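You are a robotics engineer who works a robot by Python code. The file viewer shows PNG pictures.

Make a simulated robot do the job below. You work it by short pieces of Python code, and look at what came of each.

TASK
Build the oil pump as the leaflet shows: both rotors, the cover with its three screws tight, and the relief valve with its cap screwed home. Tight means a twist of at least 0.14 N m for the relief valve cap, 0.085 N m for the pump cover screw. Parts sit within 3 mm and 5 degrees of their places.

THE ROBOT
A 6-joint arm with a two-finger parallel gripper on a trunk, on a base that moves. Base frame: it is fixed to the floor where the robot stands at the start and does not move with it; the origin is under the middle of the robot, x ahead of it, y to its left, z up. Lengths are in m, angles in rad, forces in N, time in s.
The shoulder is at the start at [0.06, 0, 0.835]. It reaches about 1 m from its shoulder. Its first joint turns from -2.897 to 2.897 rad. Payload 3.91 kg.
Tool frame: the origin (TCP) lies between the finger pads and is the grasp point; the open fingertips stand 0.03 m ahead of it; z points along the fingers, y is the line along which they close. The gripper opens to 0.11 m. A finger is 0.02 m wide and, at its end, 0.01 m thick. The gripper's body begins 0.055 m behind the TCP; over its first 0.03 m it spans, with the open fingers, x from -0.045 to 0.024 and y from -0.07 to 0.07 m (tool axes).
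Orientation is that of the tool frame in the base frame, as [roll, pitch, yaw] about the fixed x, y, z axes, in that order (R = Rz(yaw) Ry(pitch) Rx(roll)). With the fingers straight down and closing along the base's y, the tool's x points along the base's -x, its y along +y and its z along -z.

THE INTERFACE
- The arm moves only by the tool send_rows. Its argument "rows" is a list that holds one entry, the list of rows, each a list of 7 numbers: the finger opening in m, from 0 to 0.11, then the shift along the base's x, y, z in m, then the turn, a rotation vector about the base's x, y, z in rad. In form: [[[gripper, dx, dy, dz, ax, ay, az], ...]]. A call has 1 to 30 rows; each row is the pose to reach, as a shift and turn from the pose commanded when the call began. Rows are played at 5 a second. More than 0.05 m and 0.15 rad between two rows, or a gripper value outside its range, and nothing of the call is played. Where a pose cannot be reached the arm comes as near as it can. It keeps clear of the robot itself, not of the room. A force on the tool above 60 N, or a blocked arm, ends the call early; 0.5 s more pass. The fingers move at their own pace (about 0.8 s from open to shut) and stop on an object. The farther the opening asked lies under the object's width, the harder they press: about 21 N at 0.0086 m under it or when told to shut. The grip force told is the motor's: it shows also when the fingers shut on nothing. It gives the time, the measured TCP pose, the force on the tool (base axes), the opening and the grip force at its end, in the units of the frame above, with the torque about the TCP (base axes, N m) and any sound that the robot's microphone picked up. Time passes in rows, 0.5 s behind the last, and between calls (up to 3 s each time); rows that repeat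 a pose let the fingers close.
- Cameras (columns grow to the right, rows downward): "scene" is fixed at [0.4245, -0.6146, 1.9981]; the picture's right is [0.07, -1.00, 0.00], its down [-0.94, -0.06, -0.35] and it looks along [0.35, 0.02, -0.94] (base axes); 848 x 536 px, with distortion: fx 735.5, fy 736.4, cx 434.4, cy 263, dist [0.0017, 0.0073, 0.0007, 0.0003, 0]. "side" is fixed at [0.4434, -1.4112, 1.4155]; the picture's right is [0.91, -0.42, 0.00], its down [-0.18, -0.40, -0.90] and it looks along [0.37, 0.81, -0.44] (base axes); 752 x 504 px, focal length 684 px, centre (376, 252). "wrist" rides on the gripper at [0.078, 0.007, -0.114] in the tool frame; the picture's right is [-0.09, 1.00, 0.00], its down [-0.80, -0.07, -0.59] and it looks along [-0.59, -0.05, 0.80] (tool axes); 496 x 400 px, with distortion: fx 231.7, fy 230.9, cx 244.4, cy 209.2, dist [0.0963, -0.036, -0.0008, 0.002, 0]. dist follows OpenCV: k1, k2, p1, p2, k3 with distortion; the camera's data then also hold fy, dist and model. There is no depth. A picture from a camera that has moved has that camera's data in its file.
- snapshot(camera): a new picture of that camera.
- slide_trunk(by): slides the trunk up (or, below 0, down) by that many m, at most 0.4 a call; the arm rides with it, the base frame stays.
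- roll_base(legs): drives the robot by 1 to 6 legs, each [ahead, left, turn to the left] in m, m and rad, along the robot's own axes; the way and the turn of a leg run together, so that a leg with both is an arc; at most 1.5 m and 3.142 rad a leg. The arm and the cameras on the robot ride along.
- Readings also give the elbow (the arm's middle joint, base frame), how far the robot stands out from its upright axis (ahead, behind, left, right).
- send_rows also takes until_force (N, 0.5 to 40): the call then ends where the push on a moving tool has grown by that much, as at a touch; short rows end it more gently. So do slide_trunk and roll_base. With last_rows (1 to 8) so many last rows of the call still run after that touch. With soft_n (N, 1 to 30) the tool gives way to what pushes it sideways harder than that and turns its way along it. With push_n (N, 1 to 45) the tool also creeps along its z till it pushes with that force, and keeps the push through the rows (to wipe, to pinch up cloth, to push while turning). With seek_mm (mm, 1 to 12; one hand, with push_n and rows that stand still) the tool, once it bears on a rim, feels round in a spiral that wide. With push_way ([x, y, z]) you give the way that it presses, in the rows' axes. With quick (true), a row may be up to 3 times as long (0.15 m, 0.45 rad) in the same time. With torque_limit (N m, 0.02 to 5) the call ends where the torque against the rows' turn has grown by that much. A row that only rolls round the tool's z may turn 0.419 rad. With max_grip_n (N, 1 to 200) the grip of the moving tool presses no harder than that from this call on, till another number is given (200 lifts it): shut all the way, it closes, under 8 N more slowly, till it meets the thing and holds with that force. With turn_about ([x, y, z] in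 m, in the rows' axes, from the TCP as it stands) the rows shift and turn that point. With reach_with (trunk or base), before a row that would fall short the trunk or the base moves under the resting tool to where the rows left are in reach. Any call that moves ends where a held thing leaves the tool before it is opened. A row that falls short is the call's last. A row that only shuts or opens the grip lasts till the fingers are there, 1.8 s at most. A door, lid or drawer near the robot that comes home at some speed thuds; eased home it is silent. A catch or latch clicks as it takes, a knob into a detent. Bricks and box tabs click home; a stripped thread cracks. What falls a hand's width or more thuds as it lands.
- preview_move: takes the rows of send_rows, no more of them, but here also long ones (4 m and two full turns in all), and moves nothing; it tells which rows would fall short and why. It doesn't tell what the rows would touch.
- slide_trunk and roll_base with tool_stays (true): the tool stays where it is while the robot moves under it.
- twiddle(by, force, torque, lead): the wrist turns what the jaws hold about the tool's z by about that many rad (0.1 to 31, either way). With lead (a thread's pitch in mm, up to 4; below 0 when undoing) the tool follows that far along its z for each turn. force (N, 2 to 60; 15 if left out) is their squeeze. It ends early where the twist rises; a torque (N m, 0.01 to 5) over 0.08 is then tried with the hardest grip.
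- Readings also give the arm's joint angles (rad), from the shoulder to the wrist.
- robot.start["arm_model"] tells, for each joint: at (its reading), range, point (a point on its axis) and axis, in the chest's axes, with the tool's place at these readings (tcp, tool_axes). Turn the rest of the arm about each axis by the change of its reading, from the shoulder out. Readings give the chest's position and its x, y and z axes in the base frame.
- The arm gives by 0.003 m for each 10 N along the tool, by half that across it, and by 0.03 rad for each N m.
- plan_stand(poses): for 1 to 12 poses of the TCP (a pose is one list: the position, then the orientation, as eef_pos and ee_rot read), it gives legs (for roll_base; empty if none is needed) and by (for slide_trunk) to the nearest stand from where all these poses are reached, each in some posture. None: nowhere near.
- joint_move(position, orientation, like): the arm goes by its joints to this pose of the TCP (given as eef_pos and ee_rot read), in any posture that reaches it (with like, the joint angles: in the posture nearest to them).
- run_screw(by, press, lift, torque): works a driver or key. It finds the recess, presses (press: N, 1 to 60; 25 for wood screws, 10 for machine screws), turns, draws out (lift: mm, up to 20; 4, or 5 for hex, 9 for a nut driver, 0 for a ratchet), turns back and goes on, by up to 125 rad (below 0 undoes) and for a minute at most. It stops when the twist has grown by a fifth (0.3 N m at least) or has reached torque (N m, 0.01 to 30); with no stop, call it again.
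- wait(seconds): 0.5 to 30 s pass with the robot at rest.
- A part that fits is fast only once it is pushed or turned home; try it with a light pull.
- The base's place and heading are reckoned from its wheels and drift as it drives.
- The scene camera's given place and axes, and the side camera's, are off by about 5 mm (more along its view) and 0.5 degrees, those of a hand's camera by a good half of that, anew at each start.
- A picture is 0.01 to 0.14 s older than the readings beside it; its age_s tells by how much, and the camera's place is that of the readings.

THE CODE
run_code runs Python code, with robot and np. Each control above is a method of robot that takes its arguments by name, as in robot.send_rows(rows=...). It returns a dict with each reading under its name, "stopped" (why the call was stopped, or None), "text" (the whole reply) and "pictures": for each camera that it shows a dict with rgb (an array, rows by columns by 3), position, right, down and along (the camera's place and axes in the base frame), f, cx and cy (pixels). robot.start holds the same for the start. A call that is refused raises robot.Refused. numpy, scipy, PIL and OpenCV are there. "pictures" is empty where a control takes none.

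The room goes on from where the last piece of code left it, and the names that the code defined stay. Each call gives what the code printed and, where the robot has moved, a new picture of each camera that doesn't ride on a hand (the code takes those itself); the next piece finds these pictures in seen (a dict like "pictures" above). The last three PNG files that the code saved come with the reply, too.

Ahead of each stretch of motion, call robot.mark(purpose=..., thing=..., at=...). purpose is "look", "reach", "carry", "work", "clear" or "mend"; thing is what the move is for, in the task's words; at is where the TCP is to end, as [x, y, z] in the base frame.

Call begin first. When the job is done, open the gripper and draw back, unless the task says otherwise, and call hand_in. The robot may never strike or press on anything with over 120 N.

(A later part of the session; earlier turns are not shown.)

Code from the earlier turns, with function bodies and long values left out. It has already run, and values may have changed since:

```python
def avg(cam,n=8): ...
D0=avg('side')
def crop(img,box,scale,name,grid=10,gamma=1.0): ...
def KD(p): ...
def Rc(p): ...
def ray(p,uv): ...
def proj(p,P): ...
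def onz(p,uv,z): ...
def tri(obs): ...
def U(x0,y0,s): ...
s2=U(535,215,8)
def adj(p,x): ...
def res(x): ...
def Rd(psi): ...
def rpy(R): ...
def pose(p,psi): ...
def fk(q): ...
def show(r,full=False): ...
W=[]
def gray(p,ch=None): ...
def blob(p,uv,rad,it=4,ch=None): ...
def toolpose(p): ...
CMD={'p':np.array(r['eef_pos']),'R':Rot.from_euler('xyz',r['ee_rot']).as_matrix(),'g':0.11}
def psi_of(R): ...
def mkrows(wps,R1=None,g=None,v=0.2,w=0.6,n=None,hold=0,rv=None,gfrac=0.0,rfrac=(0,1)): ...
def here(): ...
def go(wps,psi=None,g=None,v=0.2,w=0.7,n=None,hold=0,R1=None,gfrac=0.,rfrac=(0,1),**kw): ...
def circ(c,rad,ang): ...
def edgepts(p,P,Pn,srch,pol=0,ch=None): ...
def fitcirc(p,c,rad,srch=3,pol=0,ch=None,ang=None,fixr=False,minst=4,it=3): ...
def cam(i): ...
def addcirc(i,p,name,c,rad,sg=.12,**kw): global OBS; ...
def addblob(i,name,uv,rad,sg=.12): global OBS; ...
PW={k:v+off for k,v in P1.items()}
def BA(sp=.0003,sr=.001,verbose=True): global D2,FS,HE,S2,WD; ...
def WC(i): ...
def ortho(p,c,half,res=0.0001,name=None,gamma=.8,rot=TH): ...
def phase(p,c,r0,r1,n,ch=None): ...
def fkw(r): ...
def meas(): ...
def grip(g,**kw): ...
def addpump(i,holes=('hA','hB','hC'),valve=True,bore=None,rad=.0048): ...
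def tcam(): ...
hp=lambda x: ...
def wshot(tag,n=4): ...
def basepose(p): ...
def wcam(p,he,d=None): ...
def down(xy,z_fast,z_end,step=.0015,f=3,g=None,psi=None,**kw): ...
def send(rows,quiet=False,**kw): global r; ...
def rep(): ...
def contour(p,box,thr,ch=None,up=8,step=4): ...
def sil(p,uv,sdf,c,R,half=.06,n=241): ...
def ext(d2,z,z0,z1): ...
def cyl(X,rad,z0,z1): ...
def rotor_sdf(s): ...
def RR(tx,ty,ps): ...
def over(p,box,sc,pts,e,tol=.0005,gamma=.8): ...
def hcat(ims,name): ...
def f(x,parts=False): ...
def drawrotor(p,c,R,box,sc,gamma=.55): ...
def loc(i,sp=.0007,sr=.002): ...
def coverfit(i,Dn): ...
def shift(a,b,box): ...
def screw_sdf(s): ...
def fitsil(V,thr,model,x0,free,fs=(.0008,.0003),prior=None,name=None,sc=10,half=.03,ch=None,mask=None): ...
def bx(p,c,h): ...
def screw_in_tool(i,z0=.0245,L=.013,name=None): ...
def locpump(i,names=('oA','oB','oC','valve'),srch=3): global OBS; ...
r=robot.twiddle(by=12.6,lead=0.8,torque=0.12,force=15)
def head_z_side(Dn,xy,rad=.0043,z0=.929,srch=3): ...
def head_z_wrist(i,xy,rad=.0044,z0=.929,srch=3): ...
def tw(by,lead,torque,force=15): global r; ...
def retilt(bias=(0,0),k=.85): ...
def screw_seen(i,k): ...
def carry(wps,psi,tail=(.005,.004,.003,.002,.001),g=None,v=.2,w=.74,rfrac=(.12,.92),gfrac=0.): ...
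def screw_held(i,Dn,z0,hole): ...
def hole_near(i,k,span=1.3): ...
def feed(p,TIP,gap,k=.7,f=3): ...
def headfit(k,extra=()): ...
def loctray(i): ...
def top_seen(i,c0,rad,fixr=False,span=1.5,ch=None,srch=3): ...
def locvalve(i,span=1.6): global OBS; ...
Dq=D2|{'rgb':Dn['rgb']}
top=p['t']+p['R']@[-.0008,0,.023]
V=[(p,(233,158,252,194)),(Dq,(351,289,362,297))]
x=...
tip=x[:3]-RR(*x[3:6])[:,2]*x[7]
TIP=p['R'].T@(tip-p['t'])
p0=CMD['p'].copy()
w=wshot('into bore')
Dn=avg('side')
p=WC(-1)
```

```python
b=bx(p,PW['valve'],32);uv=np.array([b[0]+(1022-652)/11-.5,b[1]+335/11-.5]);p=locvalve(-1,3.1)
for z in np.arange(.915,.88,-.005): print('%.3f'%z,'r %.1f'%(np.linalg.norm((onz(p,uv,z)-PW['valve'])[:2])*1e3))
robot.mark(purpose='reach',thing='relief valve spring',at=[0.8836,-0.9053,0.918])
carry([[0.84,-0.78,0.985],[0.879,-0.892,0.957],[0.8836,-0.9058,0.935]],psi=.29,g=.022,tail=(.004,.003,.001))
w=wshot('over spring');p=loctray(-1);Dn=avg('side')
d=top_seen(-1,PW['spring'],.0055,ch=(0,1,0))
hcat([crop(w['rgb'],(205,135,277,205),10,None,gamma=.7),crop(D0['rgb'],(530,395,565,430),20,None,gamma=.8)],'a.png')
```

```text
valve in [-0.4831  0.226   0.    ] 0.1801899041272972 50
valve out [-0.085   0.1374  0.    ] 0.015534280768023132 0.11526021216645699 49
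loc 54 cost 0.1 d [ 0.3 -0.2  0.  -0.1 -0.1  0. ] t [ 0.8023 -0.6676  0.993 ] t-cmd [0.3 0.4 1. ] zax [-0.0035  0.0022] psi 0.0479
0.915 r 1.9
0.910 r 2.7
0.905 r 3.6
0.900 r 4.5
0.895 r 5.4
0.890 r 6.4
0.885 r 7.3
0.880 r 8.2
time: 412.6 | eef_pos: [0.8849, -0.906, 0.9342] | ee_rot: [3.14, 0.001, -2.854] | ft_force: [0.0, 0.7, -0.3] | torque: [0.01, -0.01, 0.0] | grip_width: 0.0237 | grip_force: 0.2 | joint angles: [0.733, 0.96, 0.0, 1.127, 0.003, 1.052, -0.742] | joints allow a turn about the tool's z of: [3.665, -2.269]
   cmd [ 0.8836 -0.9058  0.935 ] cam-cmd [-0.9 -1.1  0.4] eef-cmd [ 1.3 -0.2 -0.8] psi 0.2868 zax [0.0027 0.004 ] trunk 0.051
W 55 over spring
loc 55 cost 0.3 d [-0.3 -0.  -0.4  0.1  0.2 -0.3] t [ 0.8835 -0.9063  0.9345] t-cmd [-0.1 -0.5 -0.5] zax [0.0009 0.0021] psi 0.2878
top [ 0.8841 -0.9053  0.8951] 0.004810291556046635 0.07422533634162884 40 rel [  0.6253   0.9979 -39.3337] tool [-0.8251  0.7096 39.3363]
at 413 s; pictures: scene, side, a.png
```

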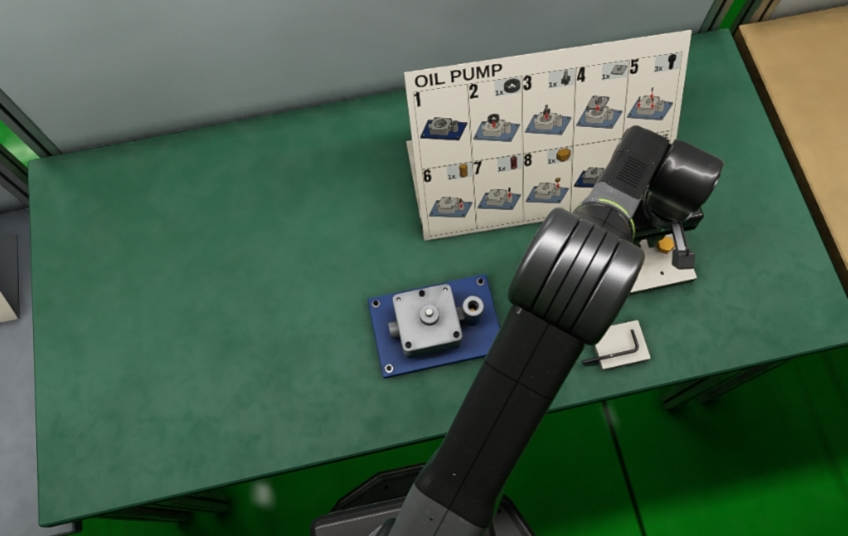

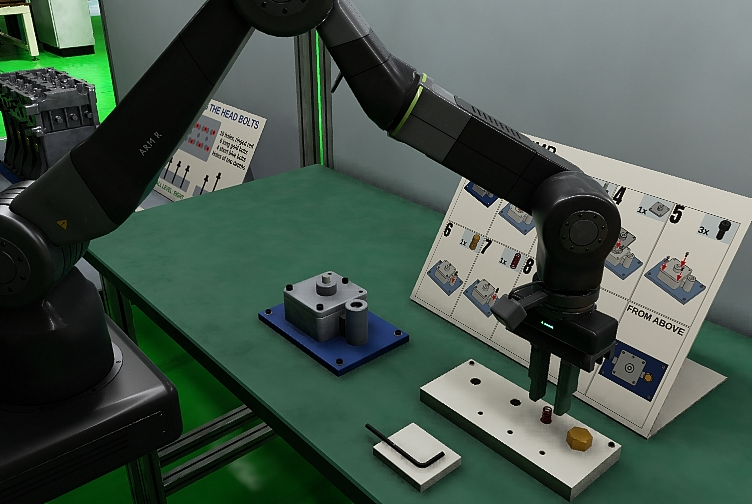

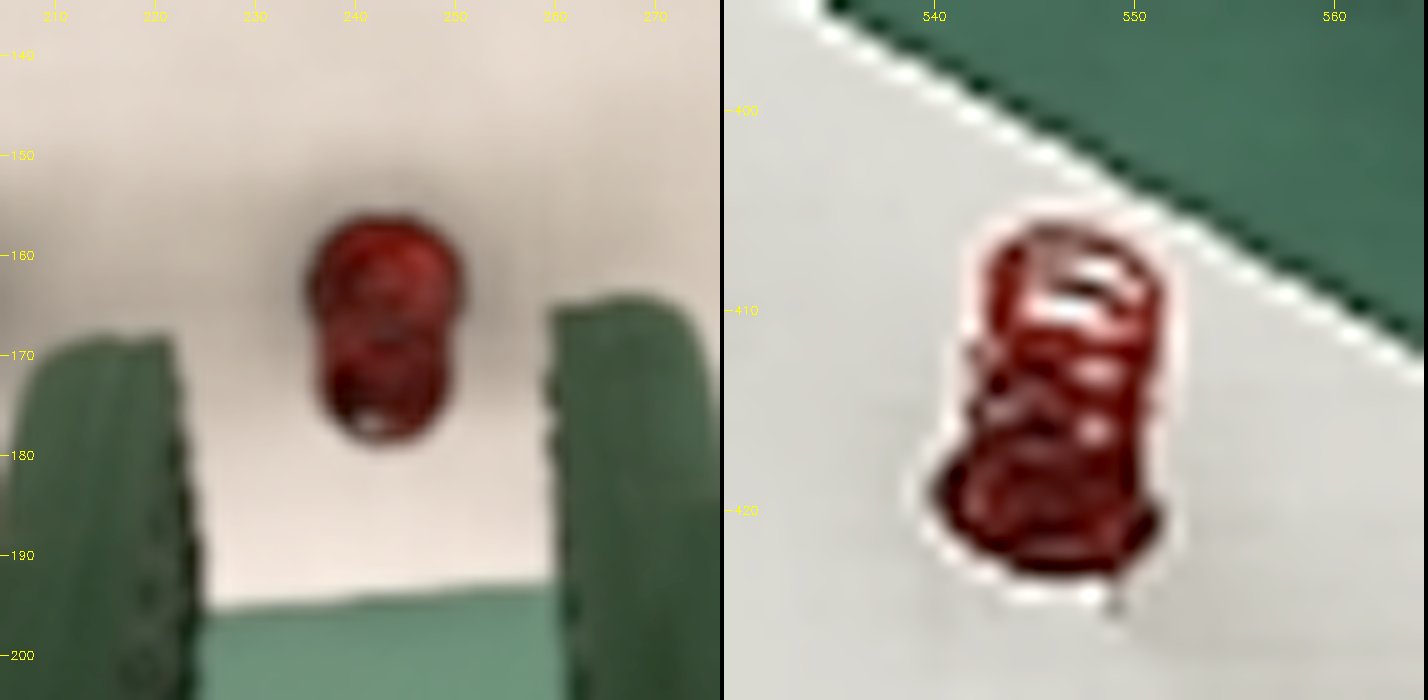

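```python
go(np.r_[CMD['p'][:2]+d[:2],0.9182],psi=.29,g=.02,v=.04)
w=wshot('spring pre');p=loctray(-1);d=top_seen(-1,PW['spring'],.0049,ch=(0,1,0),span=1.2,fixr=True)
if np.abs(d[:2]).max()<.001:
    grip(0.0,max_grip_n=10);w=wshot('spring grip');p=loctray(-1);d=top_seen(-1,PW['spring'],.0049,ch=(0,1,0),span=1.1,fixr=True)
    if .007<r['grip_width']<.012:
        robot.mark(purpose='carry',thing='relief valve spring',at=[0.7527,-0.6442,0.960])
        p0=CMD['p'].copy()
        carry([p0+[0,0,.035],[0.868,-0.87,0.988],[0.79,-0.715,1.012],[0.759,-0.656,1.012],[0.7527,-0.6445,0.992]],psi=.3,tail=(.004,.003,.002,.001))
        w=wshot('spring over');Dn=avg('side');p=locvalve(-1)
        hcat([crop(w['rgb'],(205,125,277,205),9,None,gamma=.6),crop(Dn['rgb'],(325,250,390,320),10,None,gamma=.7)],'a.png')
```

```text
time: 414.1 | eef_pos: [0.8851, -0.9055, 0.9172] | ee_rot: [3.14, 0.001, -2.854] | ft_force: [0.1, -0.4, 0.5] | torque: [0.01, 0.02, 0.03] | grip_width: 0.0198 | grip_force: 0.1 | joint angles: [0.731, 0.984, 0.0, 1.129, 0.003, 1.026, -0.738] | joints allow a turn about the tool's z of: [3.665, -2.269]
   cmd [ 0.8842 -0.9048  0.9182] cam-cmd [ 0.8  0.2 -0.2] eef-cmd [ 0.9 -0.7 -1. ] psi 0.2881 zax [0.0004 0.0052] trunk 0.051
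W 56 spring pre
loc 56 cost 0.3 d [ 0.1 -0.3  0.2  0.3  0.1 -0.8] t [ 0.8849 -0.9053  0.9179] t-cmd [ 0.7 -0.5 -0.3] zax [0.0003 0.0027] psi 0.2877
top [ 0.884  -0.9052  0.8951] 0.0049 0.07499902244817794 40 rel [ -0.9251   0.0319 -22.7993] tool [ 0.9017  0.2354 22.799 ]
time: 415.7 | eef_pos: [0.8856, -0.9044, 0.9187] | ee_rot: [3.14, -0.004, -2.853] | ft_force: [-0.1, -0.1, 0.9] | mean force: [0.14, -0.18, 0.08] | torque: [-0.02, 0.01, -0.01] | grip_width: 0.0104 | grip_force: 9.5 | joint angles: [0.728, 0.986, 0.0, 1.127, -0.003, 1.03, -0.733] | joints allow a turn about the tool's z of: [3.665, -2.269]
   cmd [ 0.8842 -0.9048  0.9182] cam-cmd [ 0.8 -0.5  1.7] eef-cmd [1.4 0.4 0.5] psi 0.2874 zax [-0.0044  0.    ] trunk 0.051
W 57 spring grip
loc 57 cost 0.4 d [ 0.4 -0.1 -0.4 -0.2 -0.1 -0.4] t [ 0.8853 -0.905   0.9186] t-cmd [ 1.1 -0.2  0.4] zax [-0.003 -0.   ] psi 0.2882
top [ 0.884  -0.9055  0.8951] 0.0049 0.10822565405780096 40 rel [ -1.3318  -0.5666 -23.4205] tool [ 1.3712 -0.1841 23.4244]
time: 419.0 | eef_pos: [0.7523, -0.6434, 0.9924] | ee_rot: [3.14, -0.002, -2.847] | ft_force: [-0.6, 0.9, -0.4] | torque: [-0.01, 0.02, 0.0] | grip_width: 0.0104 | grip_force: 9.1 | joint angles: [0.279, 0.49, 0.0, 1.815, 0.002, 0.838, -0.295] | joints allow a turn about the tool's z of: [3.316, -2.618]
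   cmd [ 0.7527 -0.6445  0.992 ] cam-cmd [-0.3  0.2  1. ] eef-cmd [-0.4  1.1  0.4] psi 0.2976 zax [-0.0042  0.0005] trunk 0.051
W 58 spring over
valve in [ 0.3833 -0.1383  0.    ] 0.09432902140935236 50
valve out [ 0.2939 -0.084   0.    ] 0.01586039174876716 0.20226506249458598 50
loc 58 cost 0.1 d [-0.3  0.1 -0.1  0.1  0.1 -0. ] t [ 0.7522 -0.6439  0.9924] t-cmd [-0.5  0.6  0.4] zax [-0.0024  0.0006] psi 0.2973
at 419 s; pictures: scene, side, a.png
```

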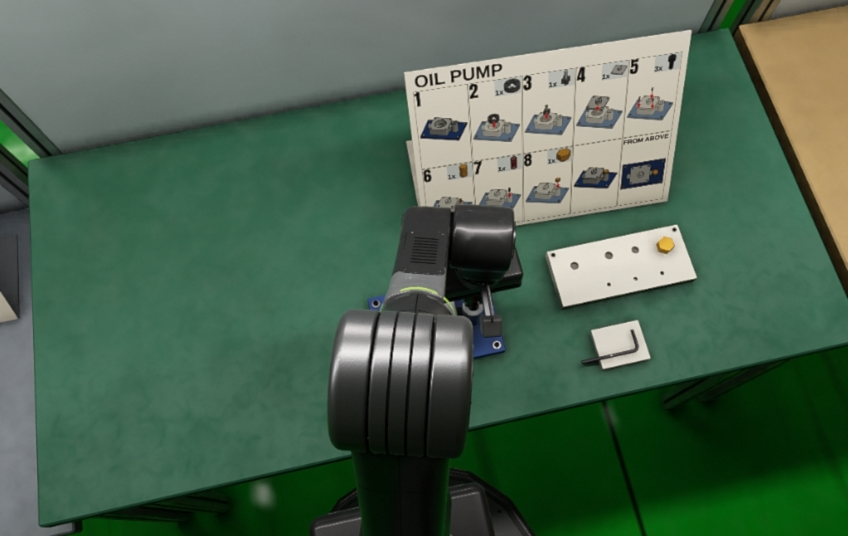

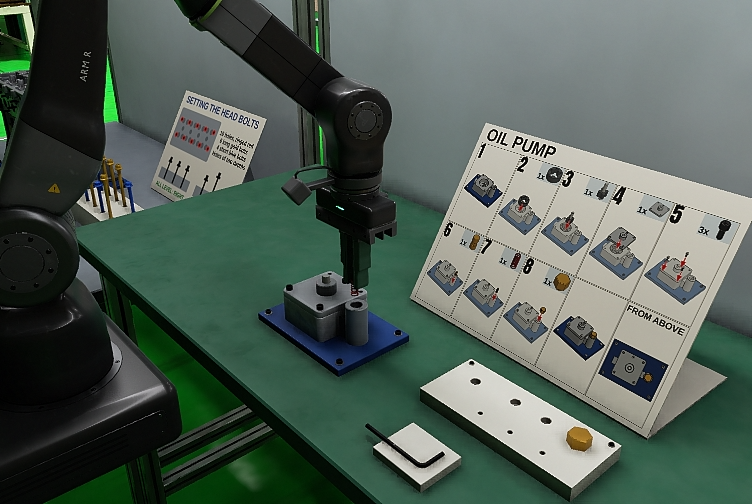

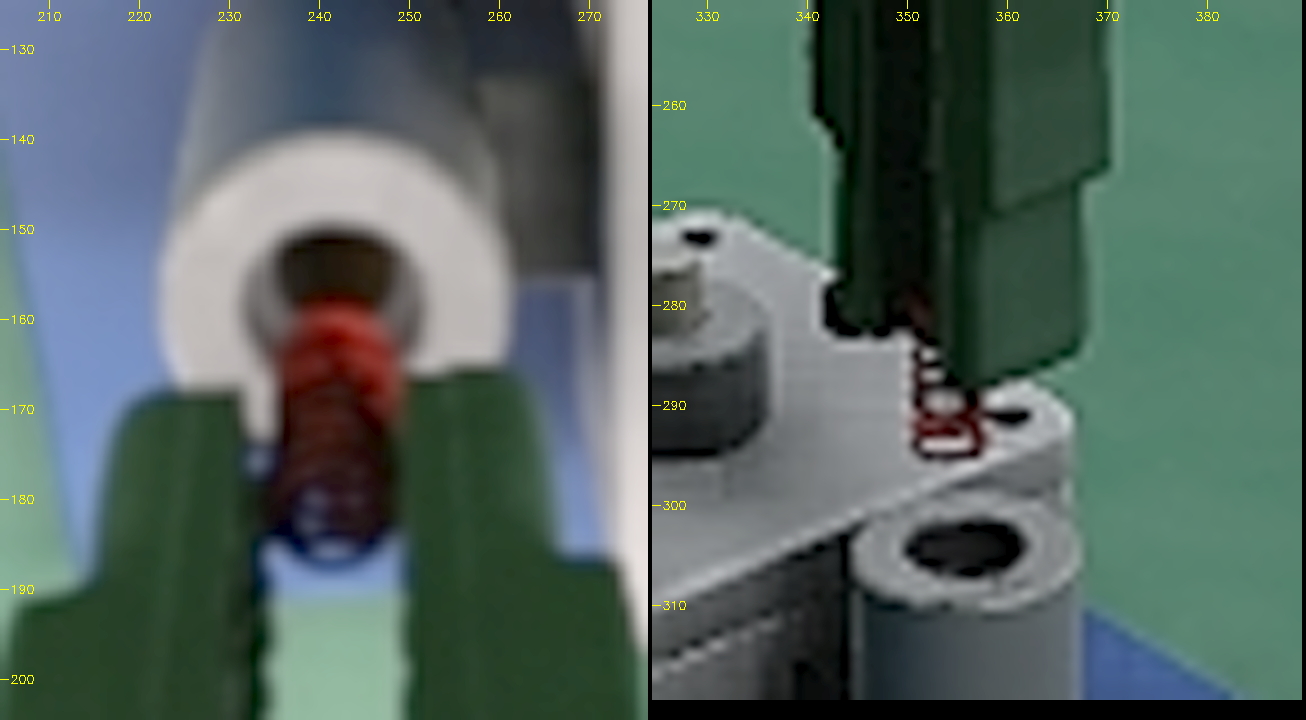

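```python
Dq=D2|{'rgb':Dn['rgb']}
tip,e=tri([(p,U(205,125,9)(334,349)),(Dq,U(325,250,10)(948-652,441))]);print((tip-PW['valve'])*1e3,e,p['R'].T@(tip-p['t']))
dd=(PW['valve']-tip)[:2]
if np.linalg.norm(dd)<.004:
    down(CMD['p'][:2]+dd*[.9,.5],0.974,0.9598,.0012,f=2.5)
    w=wshot('spring in');Dn=avg('side')
    hcat([crop(w['rgb'],(205,125,277,205),9,None,gamma=.6),crop(Dn['rgb'],(325,250,390,320),10,None,gamma=.7)],'a.png')
```

```text
[-3.7131 -0.9215 17.8974] [array([-0.3,  1. ]), array([-0.5,  0.3])] [ 0.0033 -0.0002  0.0461]
time: 422.0 | eef_pos: [0.7572, -0.6436, 0.9668] | ee_rot: [3.14, -0.002, -2.847] | ft_force: [-0.8, 0.3, -0.5] | torque: [0.0, 0.06, 0.01] | grip_width: 0.0104 | grip_force: 10.1 | joint angles: [0.278, 0.55, 0.0, 1.826, 0.002, 0.768, -0.293] | joints allow a turn about the tool's z of: [3.316, -2.618] | stopped in row 13: the force on the tool changed by as much as was asked; the commanded pose now lies on the row's line, as far along as the tool got
   cmd [ 0.756  -0.644   0.9673] cam-cmd [-0.8 -0.8  0.5] eef-cmd [ 1.2  0.4 -0.5] psi 0.2982 zax [-0.0043  0.0011] trunk 0.051
W 59 spring in
at 422 s; pictures: scene, side, a.png
```

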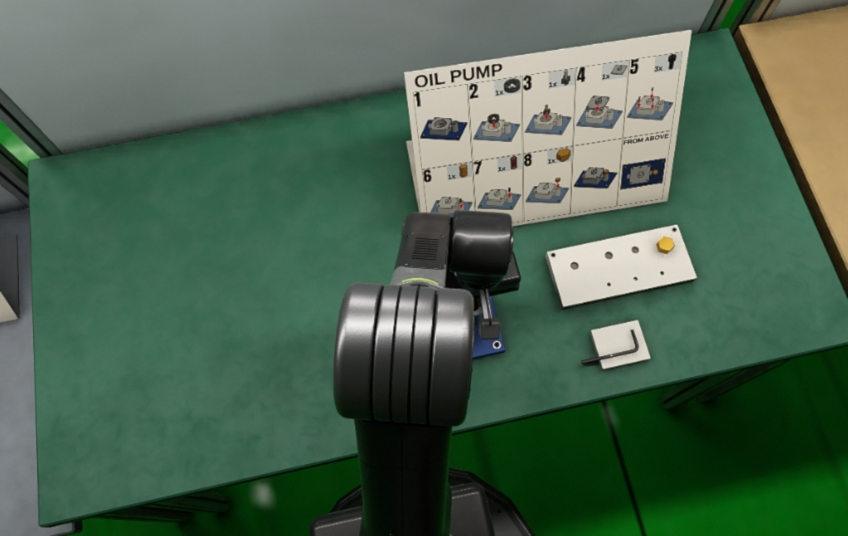

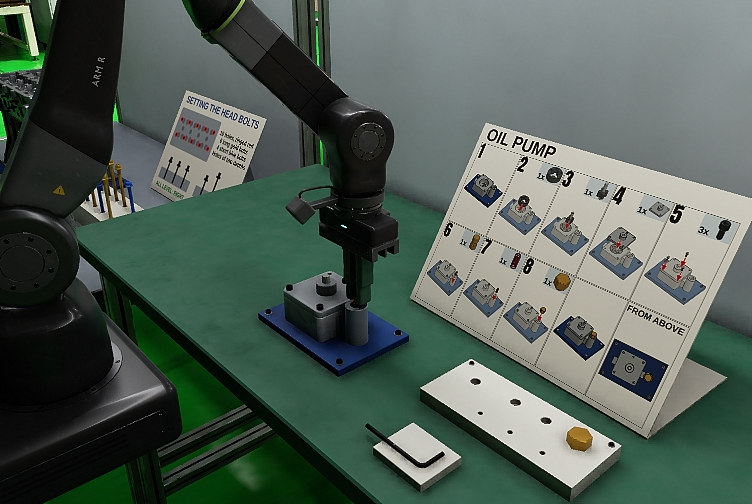

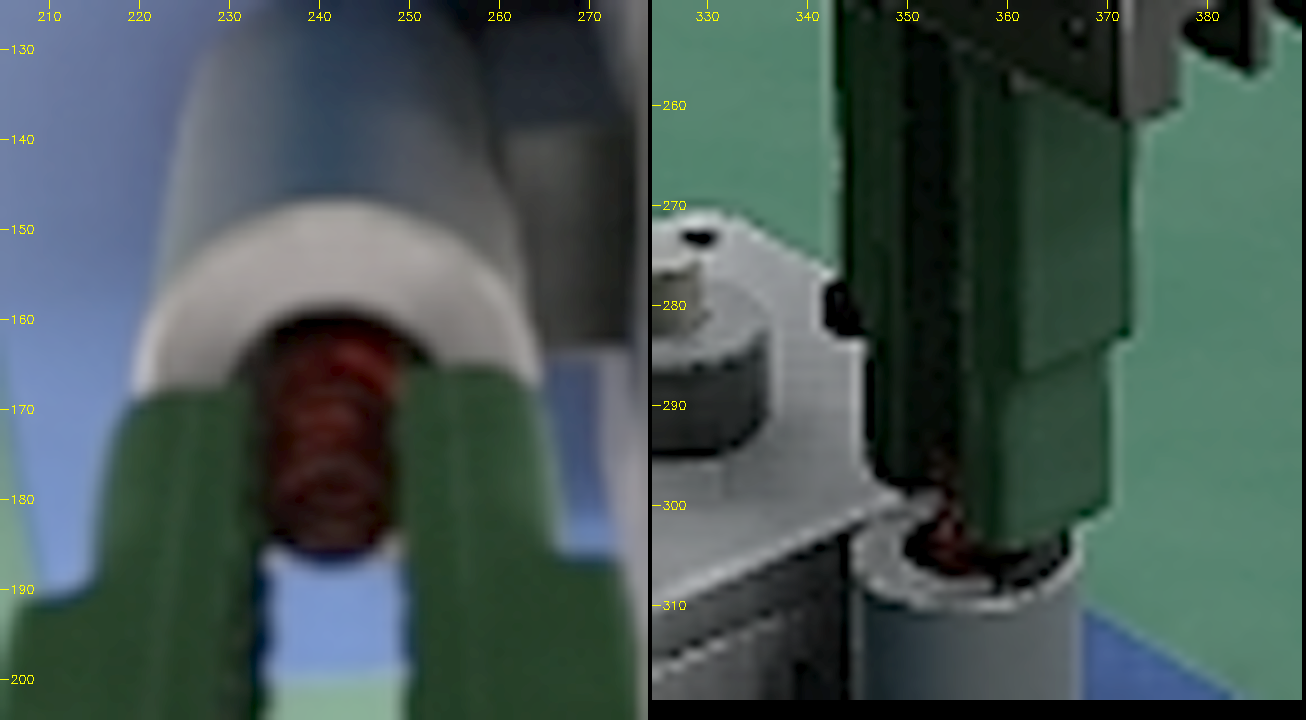

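```python
p58=WC(58)
V=[(p58,(233,154,252,191)),(Dq,(348,286,359,298))]
top=p58['t']+p58['R']@[.0013,-.0002,.0234]
c,rad,e,n=fitcirc(p58,onz(p58,(242,164),.945),.005,pol=-1,ch=(1,-1,0),srch=2.5,ang=.3+np.pi+np.linspace(-1.6,1.6,40),fixr=True);print(c,e,n,proj(p58,c))
tip,e=tri([(p58,proj(p58,c)),(Dq,(354.1,293.7))]);TIP=p58['R'].T@(tip-p58['t']);print((tip-PW['valve'])*1e3,e,TIP)
p=locvalve(-1,1.1);print('tip now',(p['t']+p['R']@TIP-PW['valve'])*1e3,'top now',(p['t']+p['R']@[.0013,-.0002,.0234]-PW['valve'])*1e3)
c,rad,e,n=fitcirc(p,p['t']+p['R']@TIP,.005,pol=-1,ch=(1,-1,0),srch=2.5,ang=.3+np.pi+np.linspace(-1.3,1.3,40),fixr=True,minst=2);print((c-PW['valve'])*1e3,e,n)
hcat([crop(W[i]['rgb'],(222,145,262,195),14,None,gamma=.5) for i in(57,58,59)],'a.png')
```

```text
[ 0.7499 -0.6446  0.945 ] 0.06931568868116626 40 [241.7085 164.7812]
[-3.0393 -0.5387 17.6833] [array([-0.1,  0.3]), array([-0.2,  0.1])] [ 0.0025 -0.0001  0.0464]
valve in [ 0.4626 -0.7953  0.    ] 0.07379970321047535 50
valve out [ 0.6447 -0.4046  0.    ] 0.01632478272749395 0.13323190782850608 50
loc 59 cost 0.6 d [-0.5  0.6 -0.2  0.2  0.1 -0. ] t [ 0.7557 -0.6436  0.9672] t-cmd [-0.3  0.5 -0.2] zax [-0.0025  0.0009] psi 0.2975
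tip now [ 0.4996 -0.1841 -7.5101] top now [ 1.7674  0.0158 15.4396]
[ 3.0331  1.0833 -7.5101] 0.11023916718314605 40
at 422 s; pictures: a.png
```

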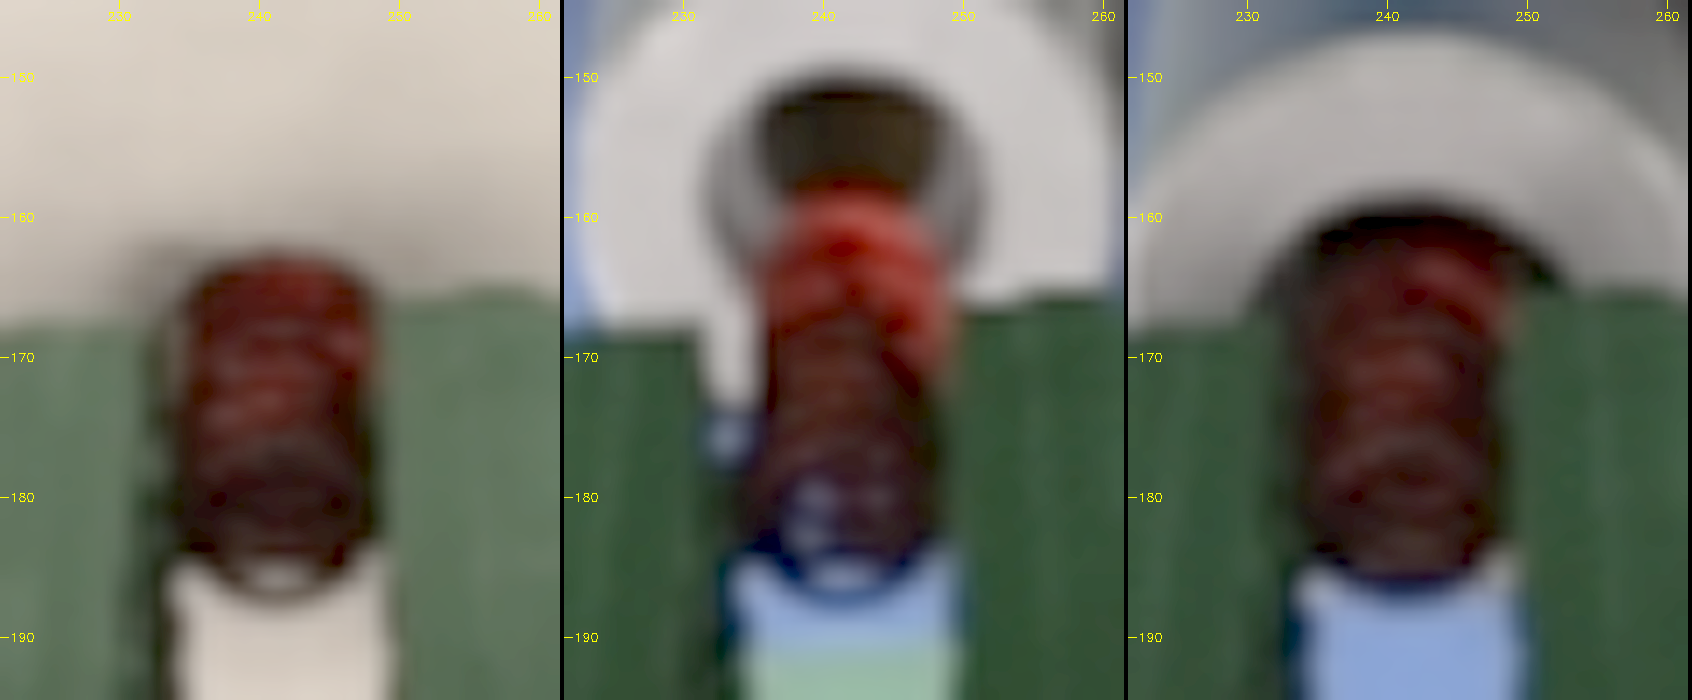

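```python
robot.mark(purpose='mend',thing='relief valve spring',at=[0.7533,-0.6447,0.960])
rows=[[0.,-.0012,-.0003,.0008,0,0,0],[0.,-.0026,-.0007,.0008,0,0,0]]+[[0.,-.0026,-.0007,.0008-.00092*i,0,0,0] for i in range(1,10)]
send(rows,until_force=2.5)
w=wshot('spring in2');Dn=avg('side')
hcat([crop(w['rgb'],(205,125,277,205),9,None,gamma=.5),crop(Dn['rgb'],(325,250,390,320),10,None,gamma=.7)],'a.png')
```

```text
time: 424.5 | eef_pos: [0.7553, -0.6442, 0.96] | ee_rot: [3.14, -0.003, -2.847] | ft_force: [-1.6, -0.1, 1.2] | torque: [-0.03, 0.04, -0.02] | grip_width: 0.0104 | grip_force: 9.4 | joint angles: [0.279, 0.564, 0.0, 1.834, 0.002, 0.747, -0.295] | joints allow a turn about the tool's z of: [3.316, -2.618]
   cmd [ 0.7534 -0.6447  0.9599] cam-cmd [0.8 0.5 1.2] eef-cmd [1.9 0.5 0.1] psi 0.2954 zax [-0.0047  0.0009] trunk 0.051
W 60 spring in2
at 424 s; pictures: scene, side, a.png
```

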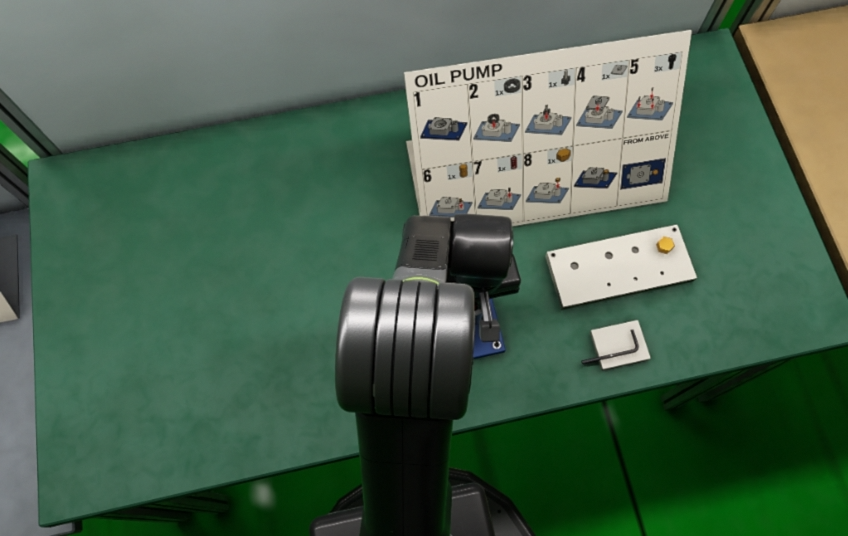

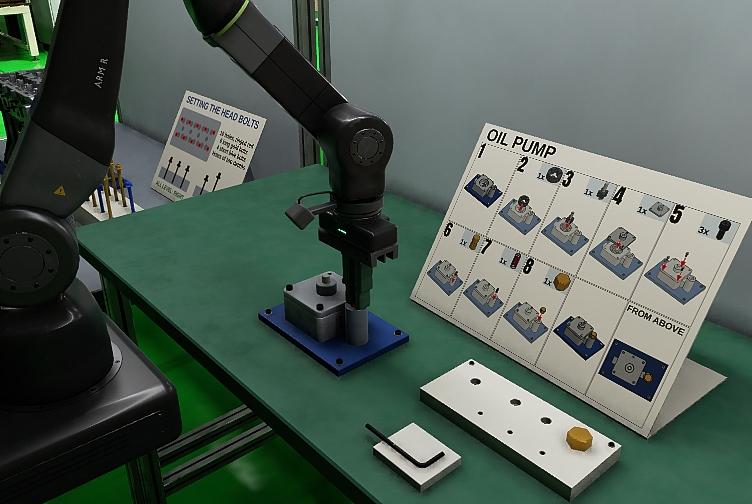

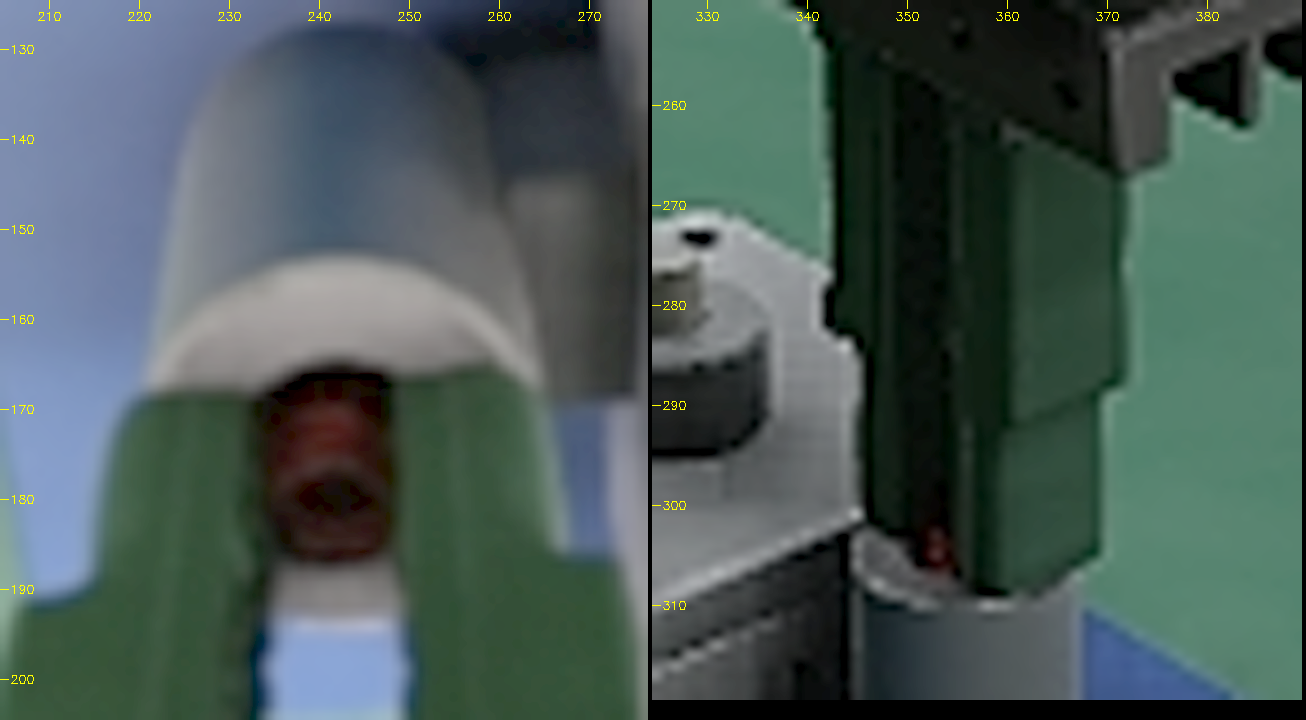

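```python
robot.mark(purpose='clear',thing='relief valve spring',at=[0.80,-0.665,0.995])
send([[.019,-.0005,-.0001,0,0,0,0]]*2,max_grip_n=200)
w=wshot('spring released')
p0=CMD['p'].copy()
go([p0+[0,0,.018],[0.802,-0.668,0.992]],psi=.05,g=.04,v=.12,rfrac=(.2,1),gfrac=.15)
w=wshot('into bore 2');Dn=avg('side');p=WC(-1)
hcat([crop(W[-2]['rgb'],(205,125,277,205),9,None,gamma=.5),crop(w['rgb'],bx(p,PW['valve'],32),11,None,gamma=.5)],'a.png')
# cap's hexagon from earlier pictures
def hex_sdf(s):
    af,h=s
    def f(X):
        d2=np.max([np.abs(X[...,0]*np.cos(a)+X[...,1]*np.sin(a)) for a in(0,np.pi/3,2*np.pi/3)],axis=0)-af/2
        return ext(d2+.0006,X[...,2],-h+.0006,-.0006)-.0006
    return f
c=PW['cap']-[0,0,.005]
cor=onz(S2,np.array([s2(1037,171),s2(1098,184),s2(1118,242),s2(1072,288),s2(1010,273),s2(990,217)]),.891)-PW['cap'];a0=np.angle(np.exp(6j*np.arctan2(cor[:,1],cor[:,0])).sum())/6+np.pi/6;print(a0,np.linalg.norm(cor,axis=1))
V=[(q,bx(q,c,h)) for q,h in((WC(48),27),(WC(8),20),(D2,17),(S2,13))]
XC=fitsil(V,22,hex_sdf,np.r_[PW['cap'],0,0,a0,.024,.011],[0,1,2,3,4,5,6,7],name='b.png',sc=9,ch=(0,0,1),fs=(.0005,.0002));print(XC)
```

```text
time: 425.2 | eef_pos: [0.7528, -0.6444, 0.961] | ee_rot: [3.14, -0.003, -2.847] | ft_force: [0.3, 0.0, -0.1] | torque: [0.0, -0.02, 0.0] | grip_width: 0.0191 | grip_force: 0.0 | joint angles: [0.279, 0.56, 0.0, 1.836, 0.002, 0.749, -0.295] | joints allow a turn about the tool's z of: [3.316, -2.618]
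   cmd [ 0.7529 -0.6448  0.9599] cam-cmd [ 0.2 -0.8  0.9] eef-cmd [-0.1  0.4  1.1] psi 0.2976 zax [-0.0051 -0.0001] trunk 0.051
W 61 spring released
time: 426.9 | eef_pos: [0.8022, -0.6674, 0.9921] | ee_rot: [-3.138, -0.001, -3.096] | ft_force: [-0.3, 0.6, -1.1] | torque: [0.01, 0.0, 0.0] | grip_width: 0.0401 | grip_force: 0.1 | joint angles: [0.328, 0.583, 0.0, 1.66, -0.003, 0.899, -0.089] | joints allow a turn about the tool's z of: [2.967, -2.793]
   cmd [ 0.802 -0.668  0.992] cam-cmd [-0.5  0.6  0. ] eef-cmd [0.2 0.6 0.1] psi 0.0449 zax [-0.0014 -0.0026] trunk 0.051
W 62 into bore 2
0.842411368583538 [0.0132 0.0149 0.0136 0.0128 0.013  0.0124]
[ 0.8931 -0.9531  0.8919 -0.0019 -0.0038  0.8186  0.0235  0.0143]
at 427 s; pictures: scene, side, a.png, b.png
```

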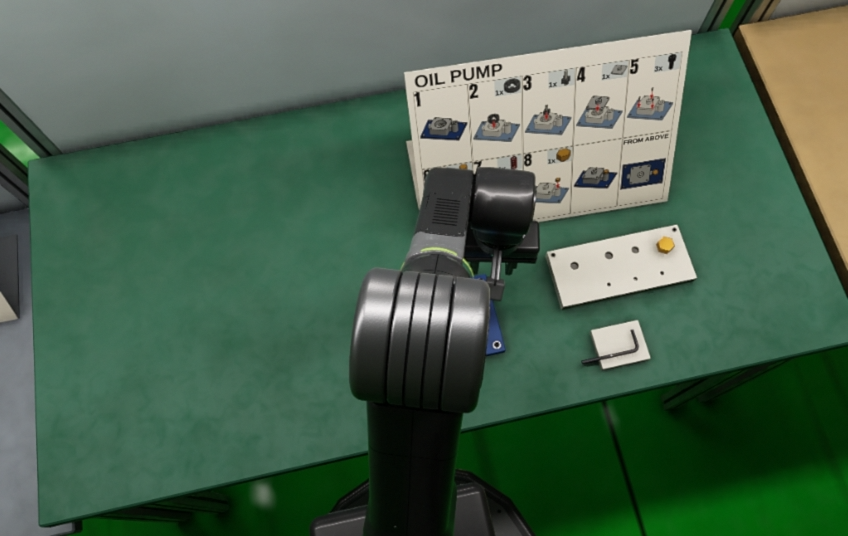

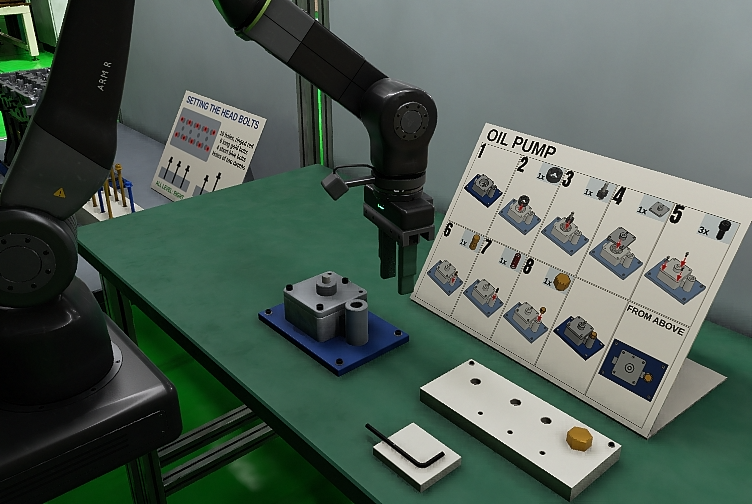

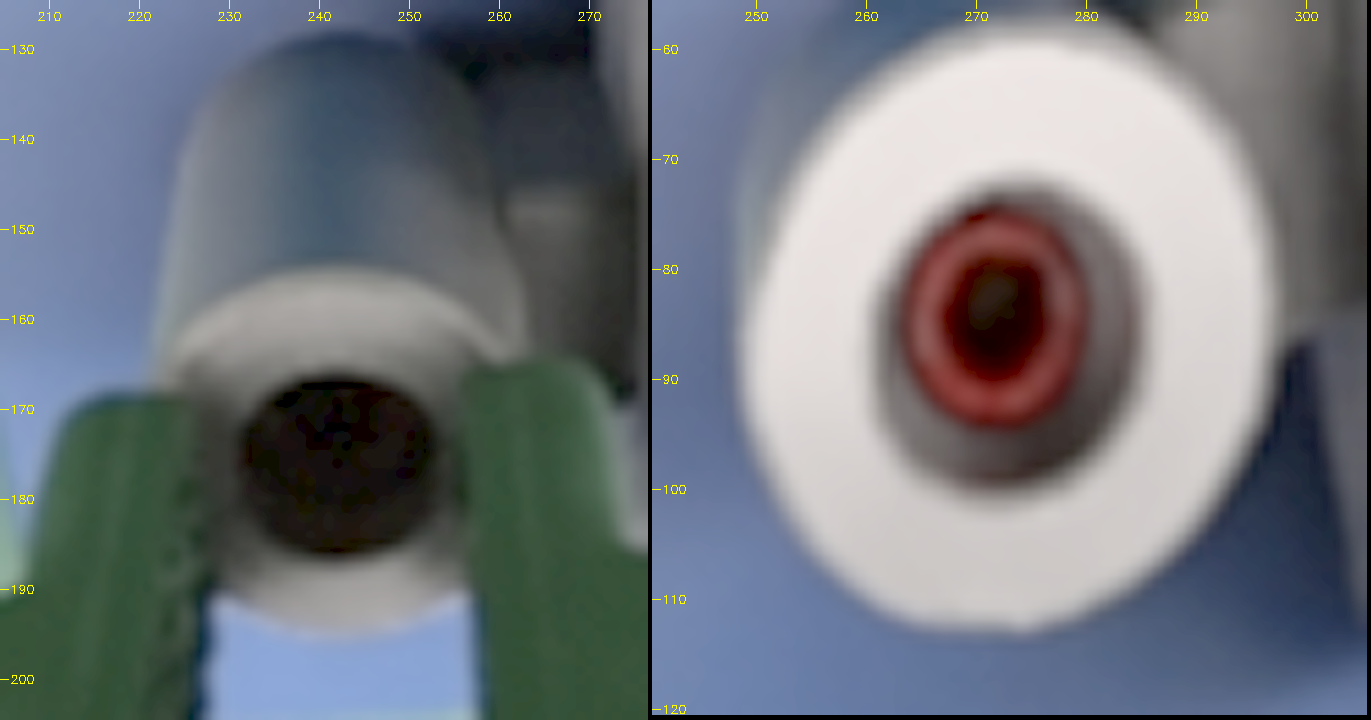

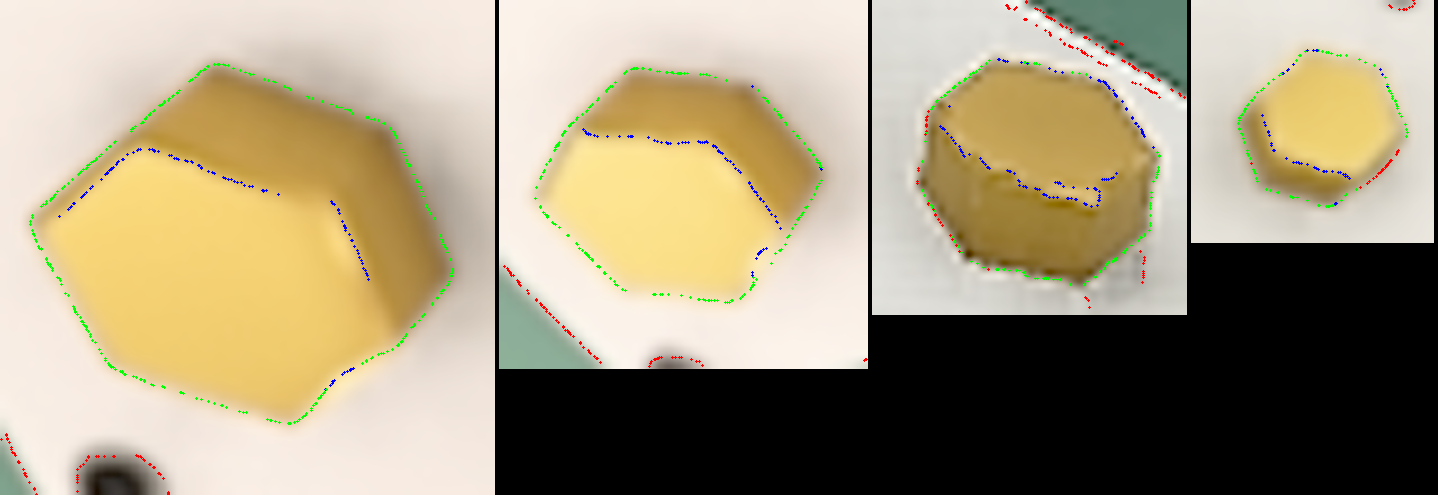

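```python
robot.mark(purpose='reach',thing='relief valve cap',at=[0.8931,-0.9531,0.913])
carry([[0.845,-0.80,0.985],[0.888,-0.938,0.957],[0.8927,-0.9529,0.932]],psi=.295,g=.04,tail=(.004,.003,.001))
w=wshot('over cap');p=loctray(-1)
def cap_seen(i,x0,name='a.png',h=24,mask=None):
    q=WC(i);x=fitsil([(q,bx(q,x0[:3]-[0,0,.006],h))],16,hex_sdf,x0,[0,1,5],name=name,sc=12,ch=(0,0,1),fs=(.0005,.0002),mask=mask)
    print('cap',x[:3],'yaw %.3f'%x[5],'tool',q['R'].T@(x[:3]-q['t'])*1e3,'dpsi %.3f'%((x[5]-psi_of(q['R'])-np.pi/2+np.pi/6)%(np.pi/3)-np.pi/6));return x,x[:3]-q['t']
XC[3:5]=0
x,d=cap_seen(-1,XC)
```

```text
time: 429.8 | eef_pos: [0.8938, -0.9521, 0.931] | ee_rot: [3.141, -0.001, -2.847] | ft_force: [-1.3, -1.2, 0.2] | torque: [-0.02, 0.0, 0.01] | grip_width: 0.0401 | grip_force: 0.2 | joint angles: [0.789, 1.03, 0.0, 0.99, 0.0, 1.121, -0.803] | joints allow a turn about the tool's z of: [3.665, -2.094]
   cmd [ 0.8927 -0.9529  0.932 ] cam-cmd [ 1.7  1.1 -0. ] eef-cmd [ 1.1  0.8 -1. ] psi 0.2950 zax [0.0007 0.001 ] trunk 0.051
W 63 over cap
Traceback (most recent call last):
  File "code56", line 7, in loctray
    return loc(i)
  File "code28", line 6, in loc
    o=least_squares(f,np.zeros(6),x_scale=1e-3,loss='soft_l1',f_scale=2);WD[i]=o.x;p=WC(i)
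  File "code28", line 5, in <lambda>
    f=lambda d:np.r_[((proj(wcam(W[i],HE,d),X)-uv)/sg[:,None]).ravel(),d[:3]/sp,d[3:]/sr]
                       ~~~~^^^^^^^^^^^^^^^^^^^
  File "code4", line 24, in proj
    return o[0] if np.ndim(P)==1 else o
           ~^^^
IndexError: index 0 is out of bounds for axis 0 with size 0
at 430 s; pictures: scene, side
```

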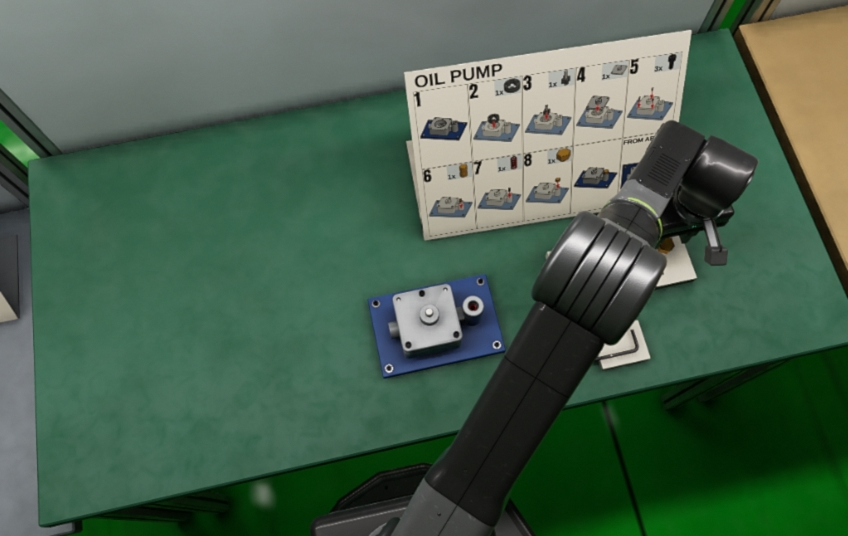

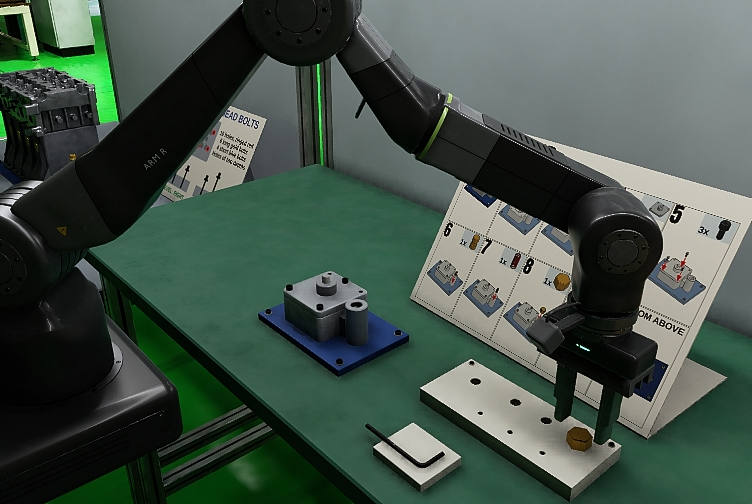

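```python
def cap_seen(i,x0,name='a.png',h=25,mask=None):
    q=WC(i);x=fitsil([(q,bx(q,x0[:3]-[0,0,.006],h))],16,hex_sdf,x0,[0,1,5],name=name,sc=12,ch=(0,0,1),fs=(.0005,.0002),mask=mask)
    print('cap',x[:3],'yaw %.3f'%x[5],'tool',q['R'].T@(x[:3]-q['t'])*1e3,'dpsi %.3f'%((x[5]-psi_of(q['R'])-np.pi/2+np.pi/6)%(np.pi/3)-np.pi/6));return x,x[:3]-q['t']
XC[3:5]=0
x,d=cap_seen(-1,XC)
if np.abs(d[:2]).max()<.003:
    go(np.r_[CMD['p'][:2]+d[:2]*.6,0.913],psi=.295,g=.036,v=.04)
    w=wshot('cap pre');x,d=cap_seen(-1,XC,'b.png')
```

```text
cap [ 0.8936 -0.9527  0.8919] yaw 0.811 tool [ 0.2458 -0.4532 39.7263] dpsi -0.008
time: 430.9 | eef_pos: [0.8946, -0.953, 0.9128] | ee_rot: [3.141, -0.002, -2.847] | ft_force: [0.2, 1.2, -0.1] | torque: [0.02, -0.02, 0.02] | grip_width: 0.0363 | grip_force: 0.1 | joint angles: [0.791, 1.054, 0.0, 0.998, 0.0, 1.089, -0.803] | joints allow a turn about the tool's z of: [3.665, -2.094]
   cmd [ 0.8926 -0.9532  0.913 ] cam-cmd [-0.2  2.2 -0.4] eef-cmd [ 2.   0.2 -0.2] psi 0.2954 zax [-0.0019  0.0023] trunk 0.051
W 64 cap pre
cap [ 0.8939 -0.9527  0.8919] yaw 0.802 tool [-0.5698 -0.529  20.873 ] dpsi -0.016
at 431 s; pictures: scene, side, a.png, b.png
```

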